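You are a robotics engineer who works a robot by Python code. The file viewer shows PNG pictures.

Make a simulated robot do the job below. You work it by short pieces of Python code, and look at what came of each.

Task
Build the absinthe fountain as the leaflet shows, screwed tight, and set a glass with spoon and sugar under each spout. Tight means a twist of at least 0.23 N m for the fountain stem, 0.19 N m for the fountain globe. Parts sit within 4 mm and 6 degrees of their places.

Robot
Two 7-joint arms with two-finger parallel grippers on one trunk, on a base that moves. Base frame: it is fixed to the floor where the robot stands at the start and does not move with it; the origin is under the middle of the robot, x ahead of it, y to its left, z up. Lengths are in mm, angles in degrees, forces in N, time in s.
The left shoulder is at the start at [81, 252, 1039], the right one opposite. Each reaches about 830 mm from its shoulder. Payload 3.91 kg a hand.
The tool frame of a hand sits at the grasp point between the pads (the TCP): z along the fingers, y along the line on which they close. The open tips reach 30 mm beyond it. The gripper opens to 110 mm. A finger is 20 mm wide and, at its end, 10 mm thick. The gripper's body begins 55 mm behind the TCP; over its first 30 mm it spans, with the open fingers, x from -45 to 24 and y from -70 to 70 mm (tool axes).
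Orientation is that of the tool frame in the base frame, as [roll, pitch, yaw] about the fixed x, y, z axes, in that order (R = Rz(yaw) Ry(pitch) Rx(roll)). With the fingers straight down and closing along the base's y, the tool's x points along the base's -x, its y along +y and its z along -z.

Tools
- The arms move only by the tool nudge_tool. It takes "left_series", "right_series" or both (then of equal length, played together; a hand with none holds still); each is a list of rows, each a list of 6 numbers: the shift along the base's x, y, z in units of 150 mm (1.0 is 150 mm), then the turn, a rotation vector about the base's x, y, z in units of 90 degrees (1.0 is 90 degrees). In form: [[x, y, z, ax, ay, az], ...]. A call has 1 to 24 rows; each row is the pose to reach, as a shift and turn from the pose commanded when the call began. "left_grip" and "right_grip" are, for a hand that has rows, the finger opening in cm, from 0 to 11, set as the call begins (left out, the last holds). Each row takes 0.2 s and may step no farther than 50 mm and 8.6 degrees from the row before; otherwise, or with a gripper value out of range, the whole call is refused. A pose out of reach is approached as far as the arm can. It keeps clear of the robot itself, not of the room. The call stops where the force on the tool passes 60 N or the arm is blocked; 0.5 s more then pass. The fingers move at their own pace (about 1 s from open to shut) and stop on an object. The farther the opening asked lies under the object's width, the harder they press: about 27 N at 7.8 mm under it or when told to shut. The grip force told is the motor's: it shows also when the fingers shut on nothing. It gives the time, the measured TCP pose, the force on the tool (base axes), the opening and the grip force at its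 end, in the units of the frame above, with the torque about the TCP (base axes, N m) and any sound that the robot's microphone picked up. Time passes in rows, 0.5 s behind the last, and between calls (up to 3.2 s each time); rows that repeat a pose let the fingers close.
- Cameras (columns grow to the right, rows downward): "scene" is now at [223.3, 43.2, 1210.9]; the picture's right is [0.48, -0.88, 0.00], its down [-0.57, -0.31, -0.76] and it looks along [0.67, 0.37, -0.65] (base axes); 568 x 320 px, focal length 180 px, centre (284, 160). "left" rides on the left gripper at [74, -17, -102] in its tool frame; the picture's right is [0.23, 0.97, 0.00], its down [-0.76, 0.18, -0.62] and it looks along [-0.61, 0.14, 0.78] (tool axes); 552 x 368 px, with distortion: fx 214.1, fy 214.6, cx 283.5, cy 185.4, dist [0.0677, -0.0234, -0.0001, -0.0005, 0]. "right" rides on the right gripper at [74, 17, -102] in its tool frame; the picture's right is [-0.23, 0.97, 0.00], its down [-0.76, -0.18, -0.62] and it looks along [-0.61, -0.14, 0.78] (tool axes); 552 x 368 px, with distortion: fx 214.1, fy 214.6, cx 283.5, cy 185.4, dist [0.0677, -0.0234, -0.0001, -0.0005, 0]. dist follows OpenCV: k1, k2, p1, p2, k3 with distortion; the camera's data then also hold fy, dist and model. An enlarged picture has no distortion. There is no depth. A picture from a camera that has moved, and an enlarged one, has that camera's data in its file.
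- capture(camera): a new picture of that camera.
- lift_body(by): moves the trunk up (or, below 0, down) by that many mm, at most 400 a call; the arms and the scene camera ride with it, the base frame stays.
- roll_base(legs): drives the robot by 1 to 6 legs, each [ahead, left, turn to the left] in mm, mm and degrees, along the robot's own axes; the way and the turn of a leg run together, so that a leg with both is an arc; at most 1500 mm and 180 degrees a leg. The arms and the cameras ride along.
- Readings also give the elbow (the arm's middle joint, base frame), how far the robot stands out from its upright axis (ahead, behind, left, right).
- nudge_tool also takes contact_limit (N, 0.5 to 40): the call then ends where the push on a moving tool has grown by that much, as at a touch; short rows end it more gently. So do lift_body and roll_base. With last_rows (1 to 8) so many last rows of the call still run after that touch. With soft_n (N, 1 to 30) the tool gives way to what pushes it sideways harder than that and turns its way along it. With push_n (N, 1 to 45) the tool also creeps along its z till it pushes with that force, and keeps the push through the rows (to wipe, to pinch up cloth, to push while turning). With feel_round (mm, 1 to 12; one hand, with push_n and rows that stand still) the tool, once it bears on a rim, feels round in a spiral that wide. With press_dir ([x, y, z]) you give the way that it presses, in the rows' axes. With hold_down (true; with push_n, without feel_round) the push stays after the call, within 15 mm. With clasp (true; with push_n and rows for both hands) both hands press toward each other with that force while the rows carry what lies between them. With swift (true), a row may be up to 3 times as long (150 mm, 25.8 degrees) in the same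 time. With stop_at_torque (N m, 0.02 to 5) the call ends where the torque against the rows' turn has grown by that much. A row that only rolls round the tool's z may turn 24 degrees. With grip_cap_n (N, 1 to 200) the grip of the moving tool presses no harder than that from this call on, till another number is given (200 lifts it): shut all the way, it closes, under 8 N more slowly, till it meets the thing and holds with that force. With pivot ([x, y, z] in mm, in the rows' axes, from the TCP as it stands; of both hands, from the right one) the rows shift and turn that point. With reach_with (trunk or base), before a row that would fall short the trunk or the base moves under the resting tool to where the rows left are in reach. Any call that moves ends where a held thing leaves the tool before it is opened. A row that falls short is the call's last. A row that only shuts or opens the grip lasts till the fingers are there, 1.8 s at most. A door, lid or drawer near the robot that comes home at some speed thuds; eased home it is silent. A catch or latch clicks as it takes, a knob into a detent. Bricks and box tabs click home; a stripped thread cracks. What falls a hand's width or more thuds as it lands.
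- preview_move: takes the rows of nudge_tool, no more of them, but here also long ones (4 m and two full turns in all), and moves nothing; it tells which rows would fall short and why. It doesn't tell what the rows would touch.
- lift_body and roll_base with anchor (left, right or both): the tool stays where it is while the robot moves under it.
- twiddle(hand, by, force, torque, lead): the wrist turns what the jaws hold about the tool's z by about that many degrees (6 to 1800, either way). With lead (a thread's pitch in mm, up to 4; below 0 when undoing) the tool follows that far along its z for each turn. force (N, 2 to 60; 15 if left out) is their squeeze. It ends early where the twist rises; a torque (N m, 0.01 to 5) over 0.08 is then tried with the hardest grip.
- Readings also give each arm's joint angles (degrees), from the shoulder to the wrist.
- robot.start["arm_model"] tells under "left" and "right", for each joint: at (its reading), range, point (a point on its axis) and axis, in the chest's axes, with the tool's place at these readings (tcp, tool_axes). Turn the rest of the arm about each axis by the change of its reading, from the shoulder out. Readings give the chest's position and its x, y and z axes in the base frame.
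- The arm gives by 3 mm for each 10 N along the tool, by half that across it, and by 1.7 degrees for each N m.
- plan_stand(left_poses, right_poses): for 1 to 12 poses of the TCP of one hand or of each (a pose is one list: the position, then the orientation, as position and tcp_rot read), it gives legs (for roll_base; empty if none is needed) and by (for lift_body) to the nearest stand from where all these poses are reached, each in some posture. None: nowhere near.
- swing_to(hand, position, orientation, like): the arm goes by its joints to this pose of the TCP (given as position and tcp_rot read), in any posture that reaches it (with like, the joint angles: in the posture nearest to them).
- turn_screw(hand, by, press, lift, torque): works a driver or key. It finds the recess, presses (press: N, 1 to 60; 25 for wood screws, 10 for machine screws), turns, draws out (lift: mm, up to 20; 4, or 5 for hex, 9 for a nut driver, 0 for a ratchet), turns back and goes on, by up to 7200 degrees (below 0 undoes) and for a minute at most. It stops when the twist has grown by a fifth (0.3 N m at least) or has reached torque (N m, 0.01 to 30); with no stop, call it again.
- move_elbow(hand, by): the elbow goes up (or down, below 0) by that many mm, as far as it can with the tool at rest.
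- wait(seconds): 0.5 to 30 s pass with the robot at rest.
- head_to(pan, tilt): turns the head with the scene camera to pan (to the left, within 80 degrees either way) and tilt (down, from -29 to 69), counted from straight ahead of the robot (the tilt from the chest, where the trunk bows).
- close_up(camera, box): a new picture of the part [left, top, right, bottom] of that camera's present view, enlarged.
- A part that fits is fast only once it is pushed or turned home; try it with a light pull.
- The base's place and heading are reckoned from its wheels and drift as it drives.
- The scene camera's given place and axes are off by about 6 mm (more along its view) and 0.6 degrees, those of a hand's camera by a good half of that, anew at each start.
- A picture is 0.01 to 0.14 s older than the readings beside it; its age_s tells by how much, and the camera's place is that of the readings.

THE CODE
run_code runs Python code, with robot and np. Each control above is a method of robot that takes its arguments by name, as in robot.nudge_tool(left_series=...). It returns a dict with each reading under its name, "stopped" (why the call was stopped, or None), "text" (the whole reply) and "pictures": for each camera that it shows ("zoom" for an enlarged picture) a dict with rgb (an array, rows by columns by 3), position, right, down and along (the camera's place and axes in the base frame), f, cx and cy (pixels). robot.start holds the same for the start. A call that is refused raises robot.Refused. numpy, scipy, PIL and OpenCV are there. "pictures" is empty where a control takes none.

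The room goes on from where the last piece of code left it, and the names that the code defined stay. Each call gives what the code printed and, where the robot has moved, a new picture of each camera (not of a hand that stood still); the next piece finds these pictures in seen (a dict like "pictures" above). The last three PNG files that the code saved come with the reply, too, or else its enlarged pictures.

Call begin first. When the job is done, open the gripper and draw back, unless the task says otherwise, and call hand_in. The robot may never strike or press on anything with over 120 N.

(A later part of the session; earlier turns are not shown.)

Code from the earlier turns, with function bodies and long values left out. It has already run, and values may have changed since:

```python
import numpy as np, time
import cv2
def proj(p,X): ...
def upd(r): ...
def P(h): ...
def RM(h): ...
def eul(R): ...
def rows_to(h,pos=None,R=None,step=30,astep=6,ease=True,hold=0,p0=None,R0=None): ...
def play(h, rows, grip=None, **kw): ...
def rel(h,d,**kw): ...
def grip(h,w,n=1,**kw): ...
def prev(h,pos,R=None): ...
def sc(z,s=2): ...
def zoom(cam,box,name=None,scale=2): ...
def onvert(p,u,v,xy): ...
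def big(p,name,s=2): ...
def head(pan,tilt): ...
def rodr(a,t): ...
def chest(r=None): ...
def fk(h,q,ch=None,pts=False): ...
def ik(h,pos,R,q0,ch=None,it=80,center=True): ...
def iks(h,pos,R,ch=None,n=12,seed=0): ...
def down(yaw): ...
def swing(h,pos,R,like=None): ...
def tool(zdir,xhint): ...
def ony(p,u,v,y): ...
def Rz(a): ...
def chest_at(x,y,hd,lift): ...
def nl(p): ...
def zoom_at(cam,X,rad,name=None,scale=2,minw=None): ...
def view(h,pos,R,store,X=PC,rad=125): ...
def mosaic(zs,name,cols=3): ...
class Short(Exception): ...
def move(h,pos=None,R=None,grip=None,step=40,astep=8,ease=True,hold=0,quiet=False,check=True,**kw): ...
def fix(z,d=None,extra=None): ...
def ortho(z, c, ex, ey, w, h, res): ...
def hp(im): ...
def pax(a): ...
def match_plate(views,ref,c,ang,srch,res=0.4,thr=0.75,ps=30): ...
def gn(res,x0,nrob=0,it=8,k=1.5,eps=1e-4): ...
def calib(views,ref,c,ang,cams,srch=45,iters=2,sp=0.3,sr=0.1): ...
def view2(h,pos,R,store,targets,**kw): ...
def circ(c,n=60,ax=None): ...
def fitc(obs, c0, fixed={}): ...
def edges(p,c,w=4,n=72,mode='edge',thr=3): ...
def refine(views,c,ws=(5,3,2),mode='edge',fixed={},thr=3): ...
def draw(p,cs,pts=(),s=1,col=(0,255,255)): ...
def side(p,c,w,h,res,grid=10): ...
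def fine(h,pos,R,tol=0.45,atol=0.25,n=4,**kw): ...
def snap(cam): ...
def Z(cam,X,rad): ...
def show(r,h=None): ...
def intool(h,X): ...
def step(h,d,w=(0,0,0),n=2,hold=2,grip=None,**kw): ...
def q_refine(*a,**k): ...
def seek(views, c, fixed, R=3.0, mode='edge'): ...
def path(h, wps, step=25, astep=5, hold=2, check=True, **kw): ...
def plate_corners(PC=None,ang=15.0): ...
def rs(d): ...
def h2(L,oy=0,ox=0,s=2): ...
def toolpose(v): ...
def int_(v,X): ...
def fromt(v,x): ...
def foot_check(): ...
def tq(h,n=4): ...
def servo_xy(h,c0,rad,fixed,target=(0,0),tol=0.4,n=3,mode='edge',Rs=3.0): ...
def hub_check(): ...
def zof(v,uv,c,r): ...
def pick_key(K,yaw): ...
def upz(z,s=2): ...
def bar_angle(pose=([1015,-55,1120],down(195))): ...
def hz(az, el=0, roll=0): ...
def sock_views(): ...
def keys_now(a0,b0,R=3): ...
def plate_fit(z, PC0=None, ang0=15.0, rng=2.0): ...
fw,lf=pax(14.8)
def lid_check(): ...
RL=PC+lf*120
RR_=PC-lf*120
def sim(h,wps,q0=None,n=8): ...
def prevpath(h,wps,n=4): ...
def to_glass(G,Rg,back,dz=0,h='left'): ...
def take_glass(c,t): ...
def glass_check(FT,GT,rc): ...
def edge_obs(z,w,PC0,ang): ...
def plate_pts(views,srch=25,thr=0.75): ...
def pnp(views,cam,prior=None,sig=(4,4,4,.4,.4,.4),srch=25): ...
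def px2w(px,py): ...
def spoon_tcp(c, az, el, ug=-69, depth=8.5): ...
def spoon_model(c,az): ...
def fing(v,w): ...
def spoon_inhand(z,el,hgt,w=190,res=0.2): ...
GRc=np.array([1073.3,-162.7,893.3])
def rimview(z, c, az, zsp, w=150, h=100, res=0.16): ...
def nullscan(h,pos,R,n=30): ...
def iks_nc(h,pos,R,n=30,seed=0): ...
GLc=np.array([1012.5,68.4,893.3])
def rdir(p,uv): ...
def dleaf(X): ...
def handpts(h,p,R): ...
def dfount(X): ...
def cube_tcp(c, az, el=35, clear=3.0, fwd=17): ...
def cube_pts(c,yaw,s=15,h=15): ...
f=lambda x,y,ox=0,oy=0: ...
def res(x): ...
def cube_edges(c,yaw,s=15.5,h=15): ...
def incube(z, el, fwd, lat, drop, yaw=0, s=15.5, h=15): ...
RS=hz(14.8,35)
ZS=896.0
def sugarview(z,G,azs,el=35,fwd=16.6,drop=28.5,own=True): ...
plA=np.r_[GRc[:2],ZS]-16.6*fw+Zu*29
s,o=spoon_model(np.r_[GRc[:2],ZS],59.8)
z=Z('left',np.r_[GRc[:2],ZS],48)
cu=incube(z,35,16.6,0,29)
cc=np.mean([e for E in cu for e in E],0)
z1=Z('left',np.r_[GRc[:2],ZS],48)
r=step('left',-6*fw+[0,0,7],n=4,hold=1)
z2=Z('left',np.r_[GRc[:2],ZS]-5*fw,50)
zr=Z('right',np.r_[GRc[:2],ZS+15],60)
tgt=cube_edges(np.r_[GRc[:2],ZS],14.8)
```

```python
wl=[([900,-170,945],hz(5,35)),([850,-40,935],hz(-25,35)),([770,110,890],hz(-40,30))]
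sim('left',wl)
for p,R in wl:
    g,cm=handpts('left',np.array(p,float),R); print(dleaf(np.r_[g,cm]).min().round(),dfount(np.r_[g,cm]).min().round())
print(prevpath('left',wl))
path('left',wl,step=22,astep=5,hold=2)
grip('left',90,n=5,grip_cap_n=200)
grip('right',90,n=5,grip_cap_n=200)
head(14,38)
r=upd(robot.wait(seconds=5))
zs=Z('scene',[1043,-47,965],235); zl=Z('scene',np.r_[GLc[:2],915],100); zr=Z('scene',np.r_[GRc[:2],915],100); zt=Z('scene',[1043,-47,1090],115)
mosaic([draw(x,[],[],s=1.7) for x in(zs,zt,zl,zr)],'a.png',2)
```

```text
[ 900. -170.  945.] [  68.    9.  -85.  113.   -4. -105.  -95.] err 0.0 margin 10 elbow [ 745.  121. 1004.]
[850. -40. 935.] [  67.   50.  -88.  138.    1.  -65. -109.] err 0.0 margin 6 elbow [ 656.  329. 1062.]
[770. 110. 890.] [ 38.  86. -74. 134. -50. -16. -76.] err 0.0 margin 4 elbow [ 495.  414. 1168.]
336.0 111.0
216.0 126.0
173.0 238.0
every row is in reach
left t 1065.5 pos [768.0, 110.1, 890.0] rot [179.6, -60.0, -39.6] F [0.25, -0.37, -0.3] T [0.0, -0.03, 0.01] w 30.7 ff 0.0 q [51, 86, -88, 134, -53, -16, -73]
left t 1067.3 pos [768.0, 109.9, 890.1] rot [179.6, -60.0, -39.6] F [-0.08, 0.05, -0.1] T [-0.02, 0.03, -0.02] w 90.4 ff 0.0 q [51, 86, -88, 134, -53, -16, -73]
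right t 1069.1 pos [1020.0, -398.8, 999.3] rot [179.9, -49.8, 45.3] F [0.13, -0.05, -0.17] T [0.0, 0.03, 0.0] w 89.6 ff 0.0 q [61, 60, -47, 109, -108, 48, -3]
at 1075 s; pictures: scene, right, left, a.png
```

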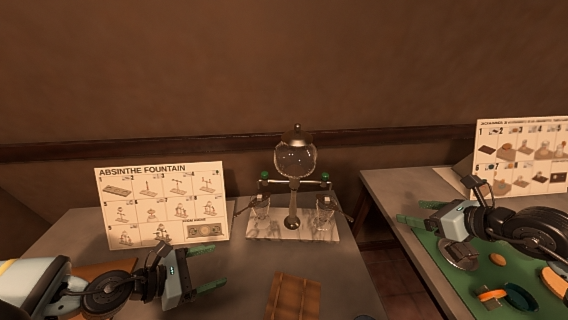

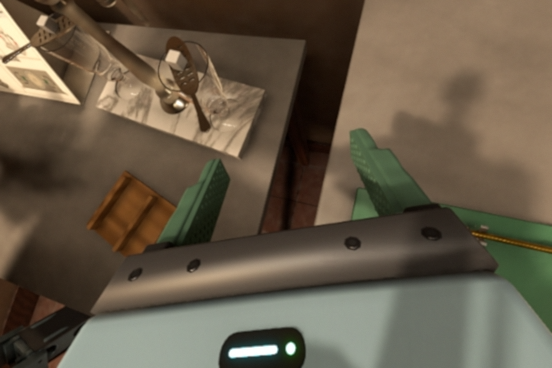

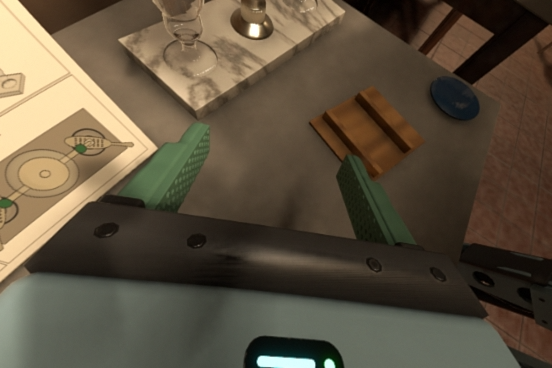

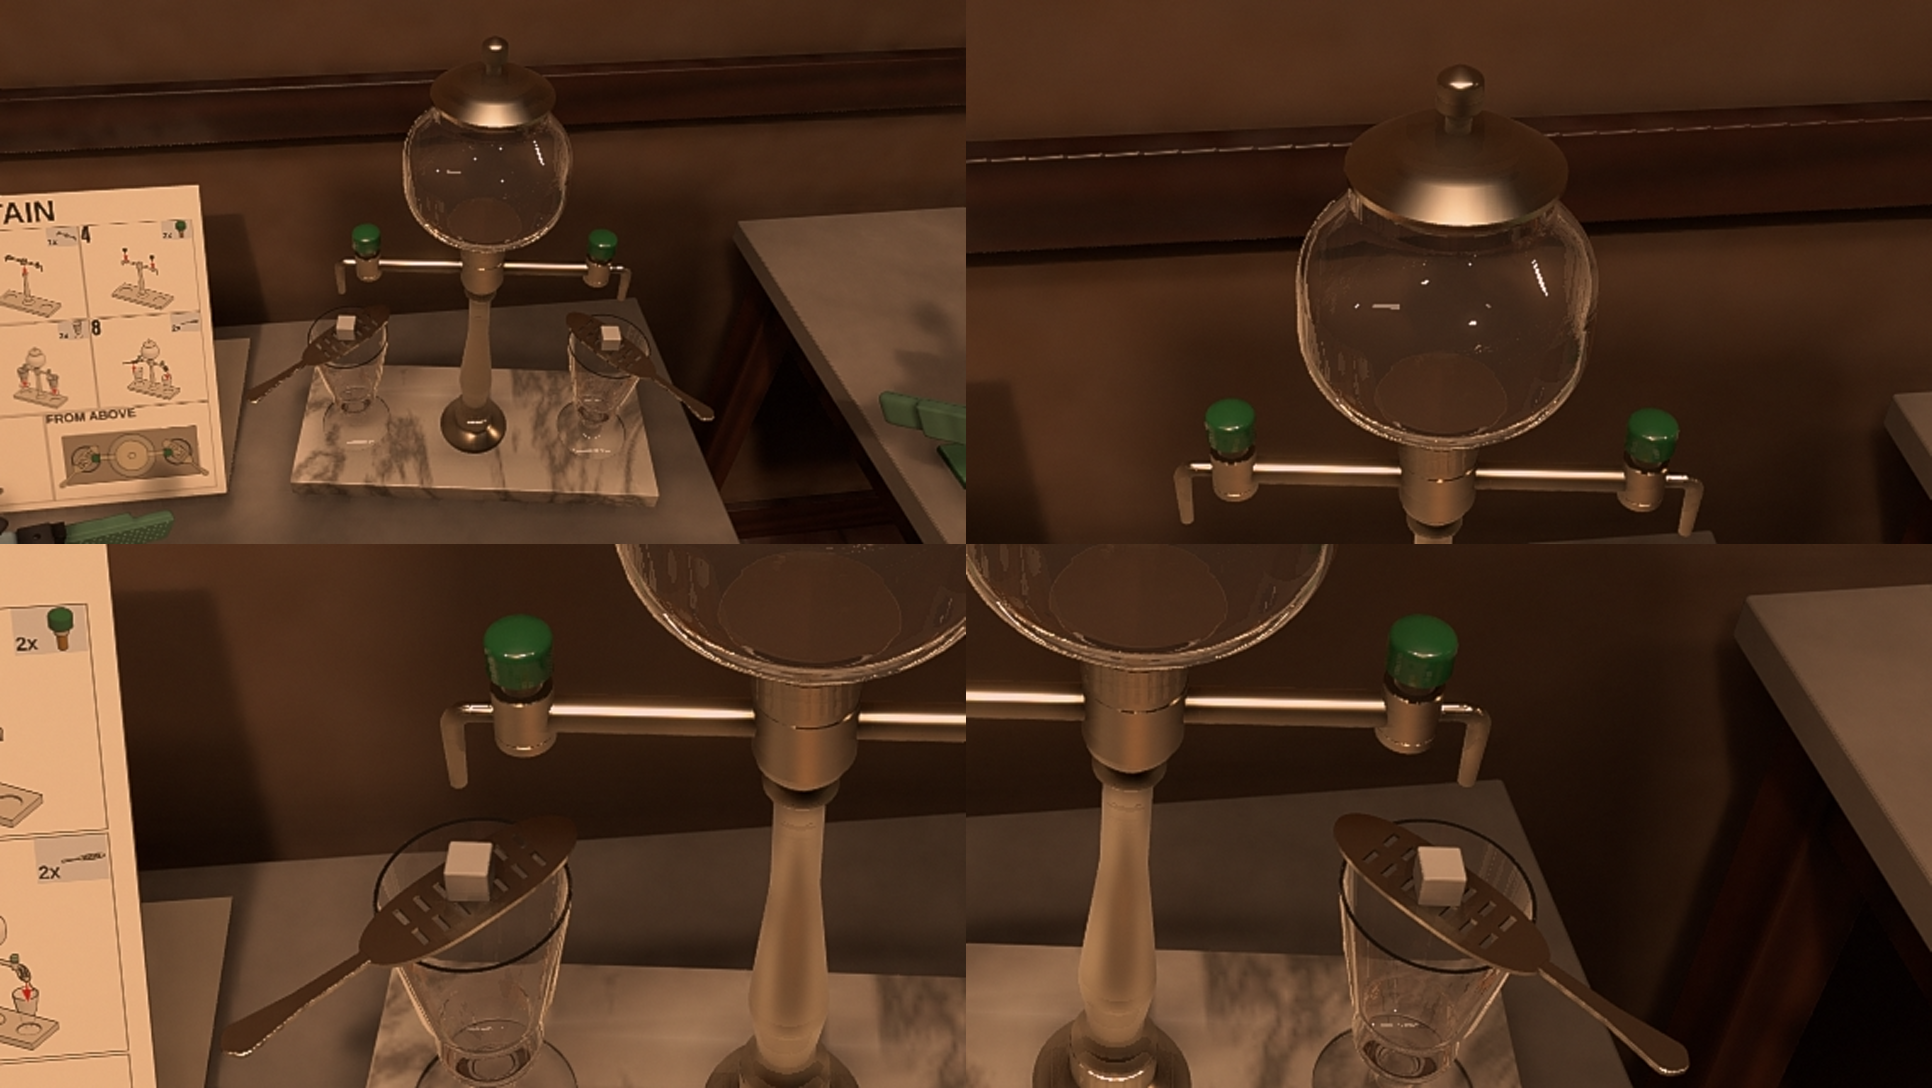

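```python
pts=[];cs=[]
for G,az in ((RL,-30.2),(RR_,59.8)):
    s_,o_=spoon_model(np.r_[G[:2],896],az); pts+=list(s_)+list(o_[:2])+[np.r_[G[:2],950]]
    cs+=[np.r_[G[:2],893.3,35.85]]+cube_edges(np.r_[G[:2],896],14.8)
pts+=list(plate_corners())
z1=Z('scene',np.r_[RL[:2],850]-20*fw,120); z2=Z('scene',np.r_[RR_[:2],850]-20*fw,120)
lv=robot.close_up(camera='scene',box=[85,155,245,255])['pictures']['zoom']
head(45,45); bd=snap('scene'); head(14,38)
mosaic([draw(z1,cs,pts,s=1.7),draw(z2,cs,pts,s=1.7),cv2.resize(lv['rgb'],None,fx=1.7,fy=1.7,interpolation=cv2.INTER_CUBIC),cv2.resize(bd['rgb'],None,fx=1.7,fy=1.7,interpolation=cv2.INTER_CUBIC)],'a.png',2)
```

```text
at 1078 s; pictures: scene, a.png
```

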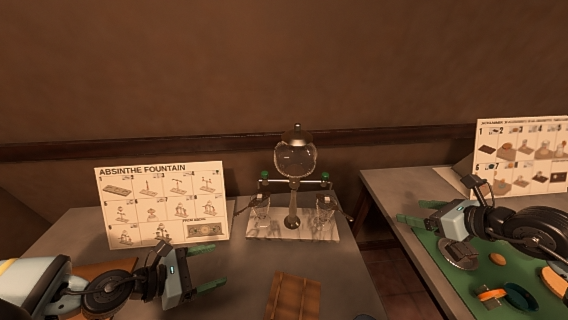

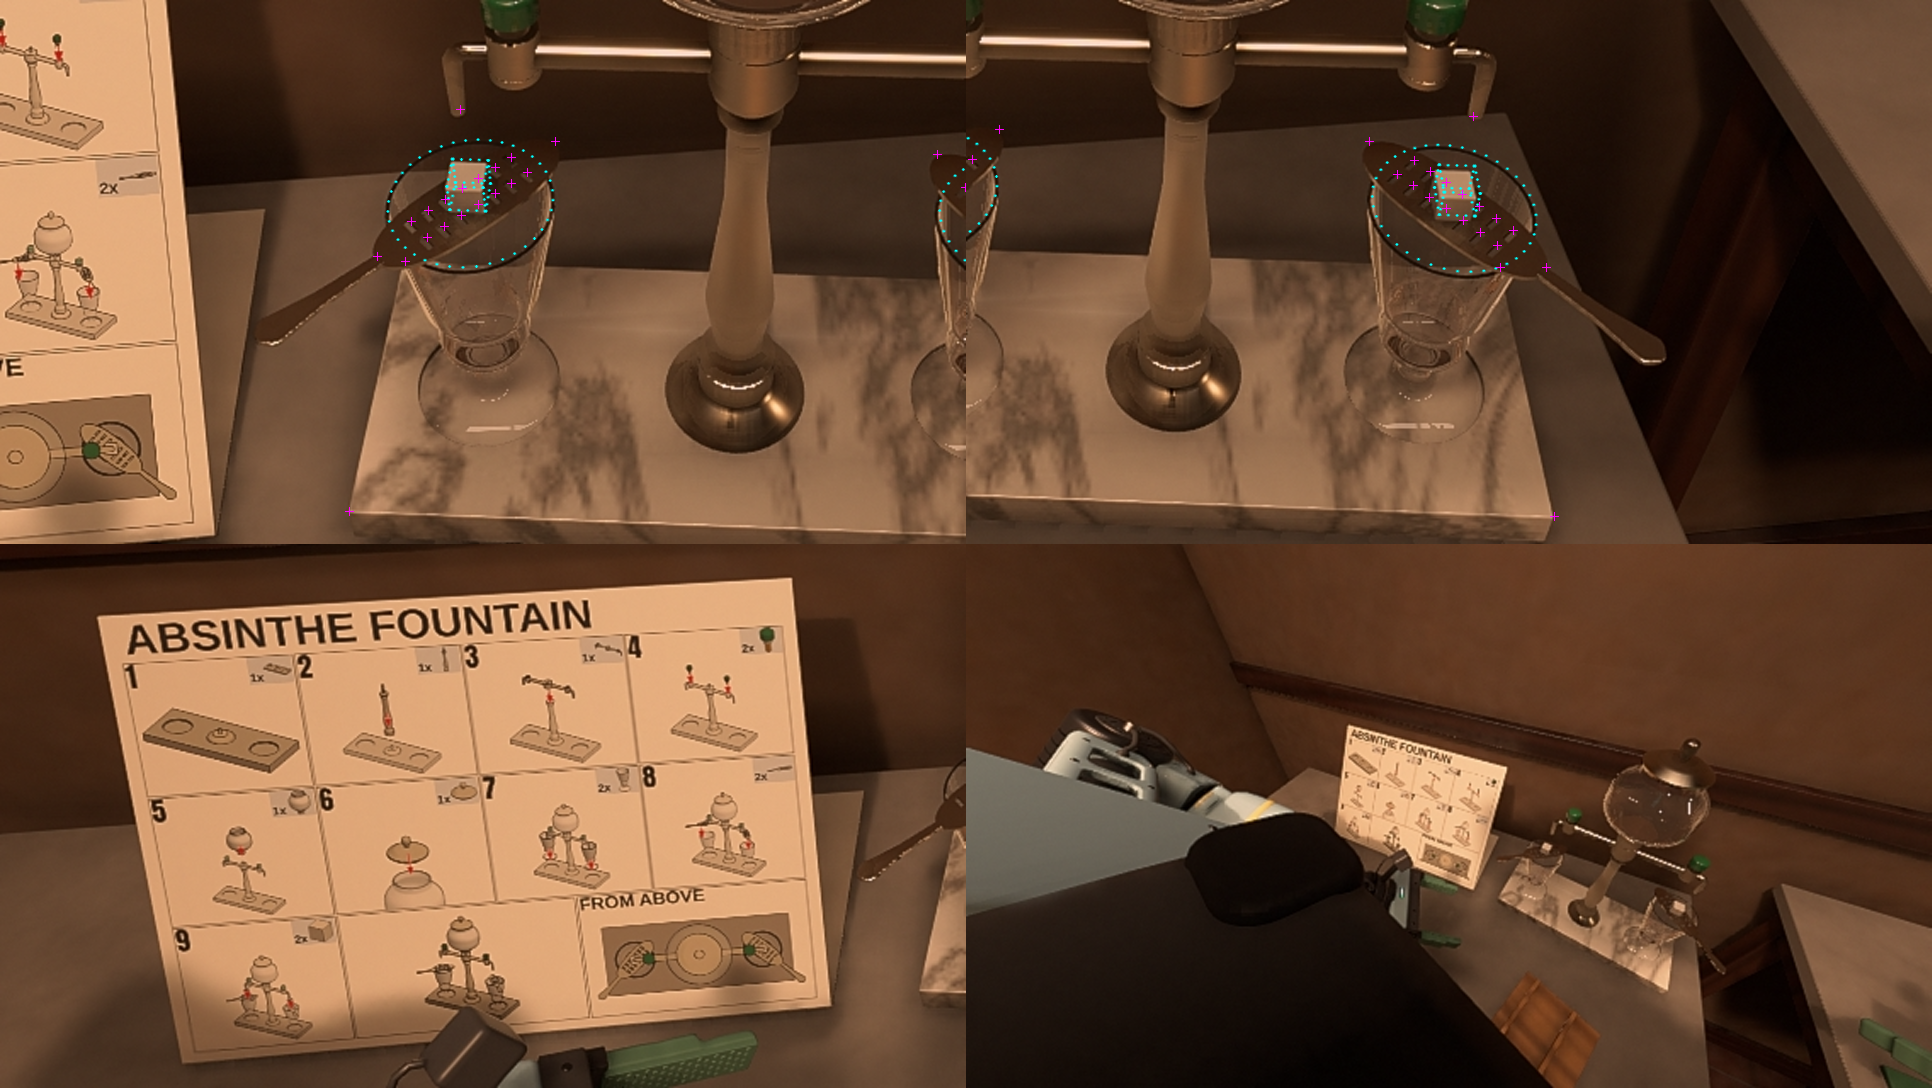

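Request:
hand_in()

```text
Handed in.
```

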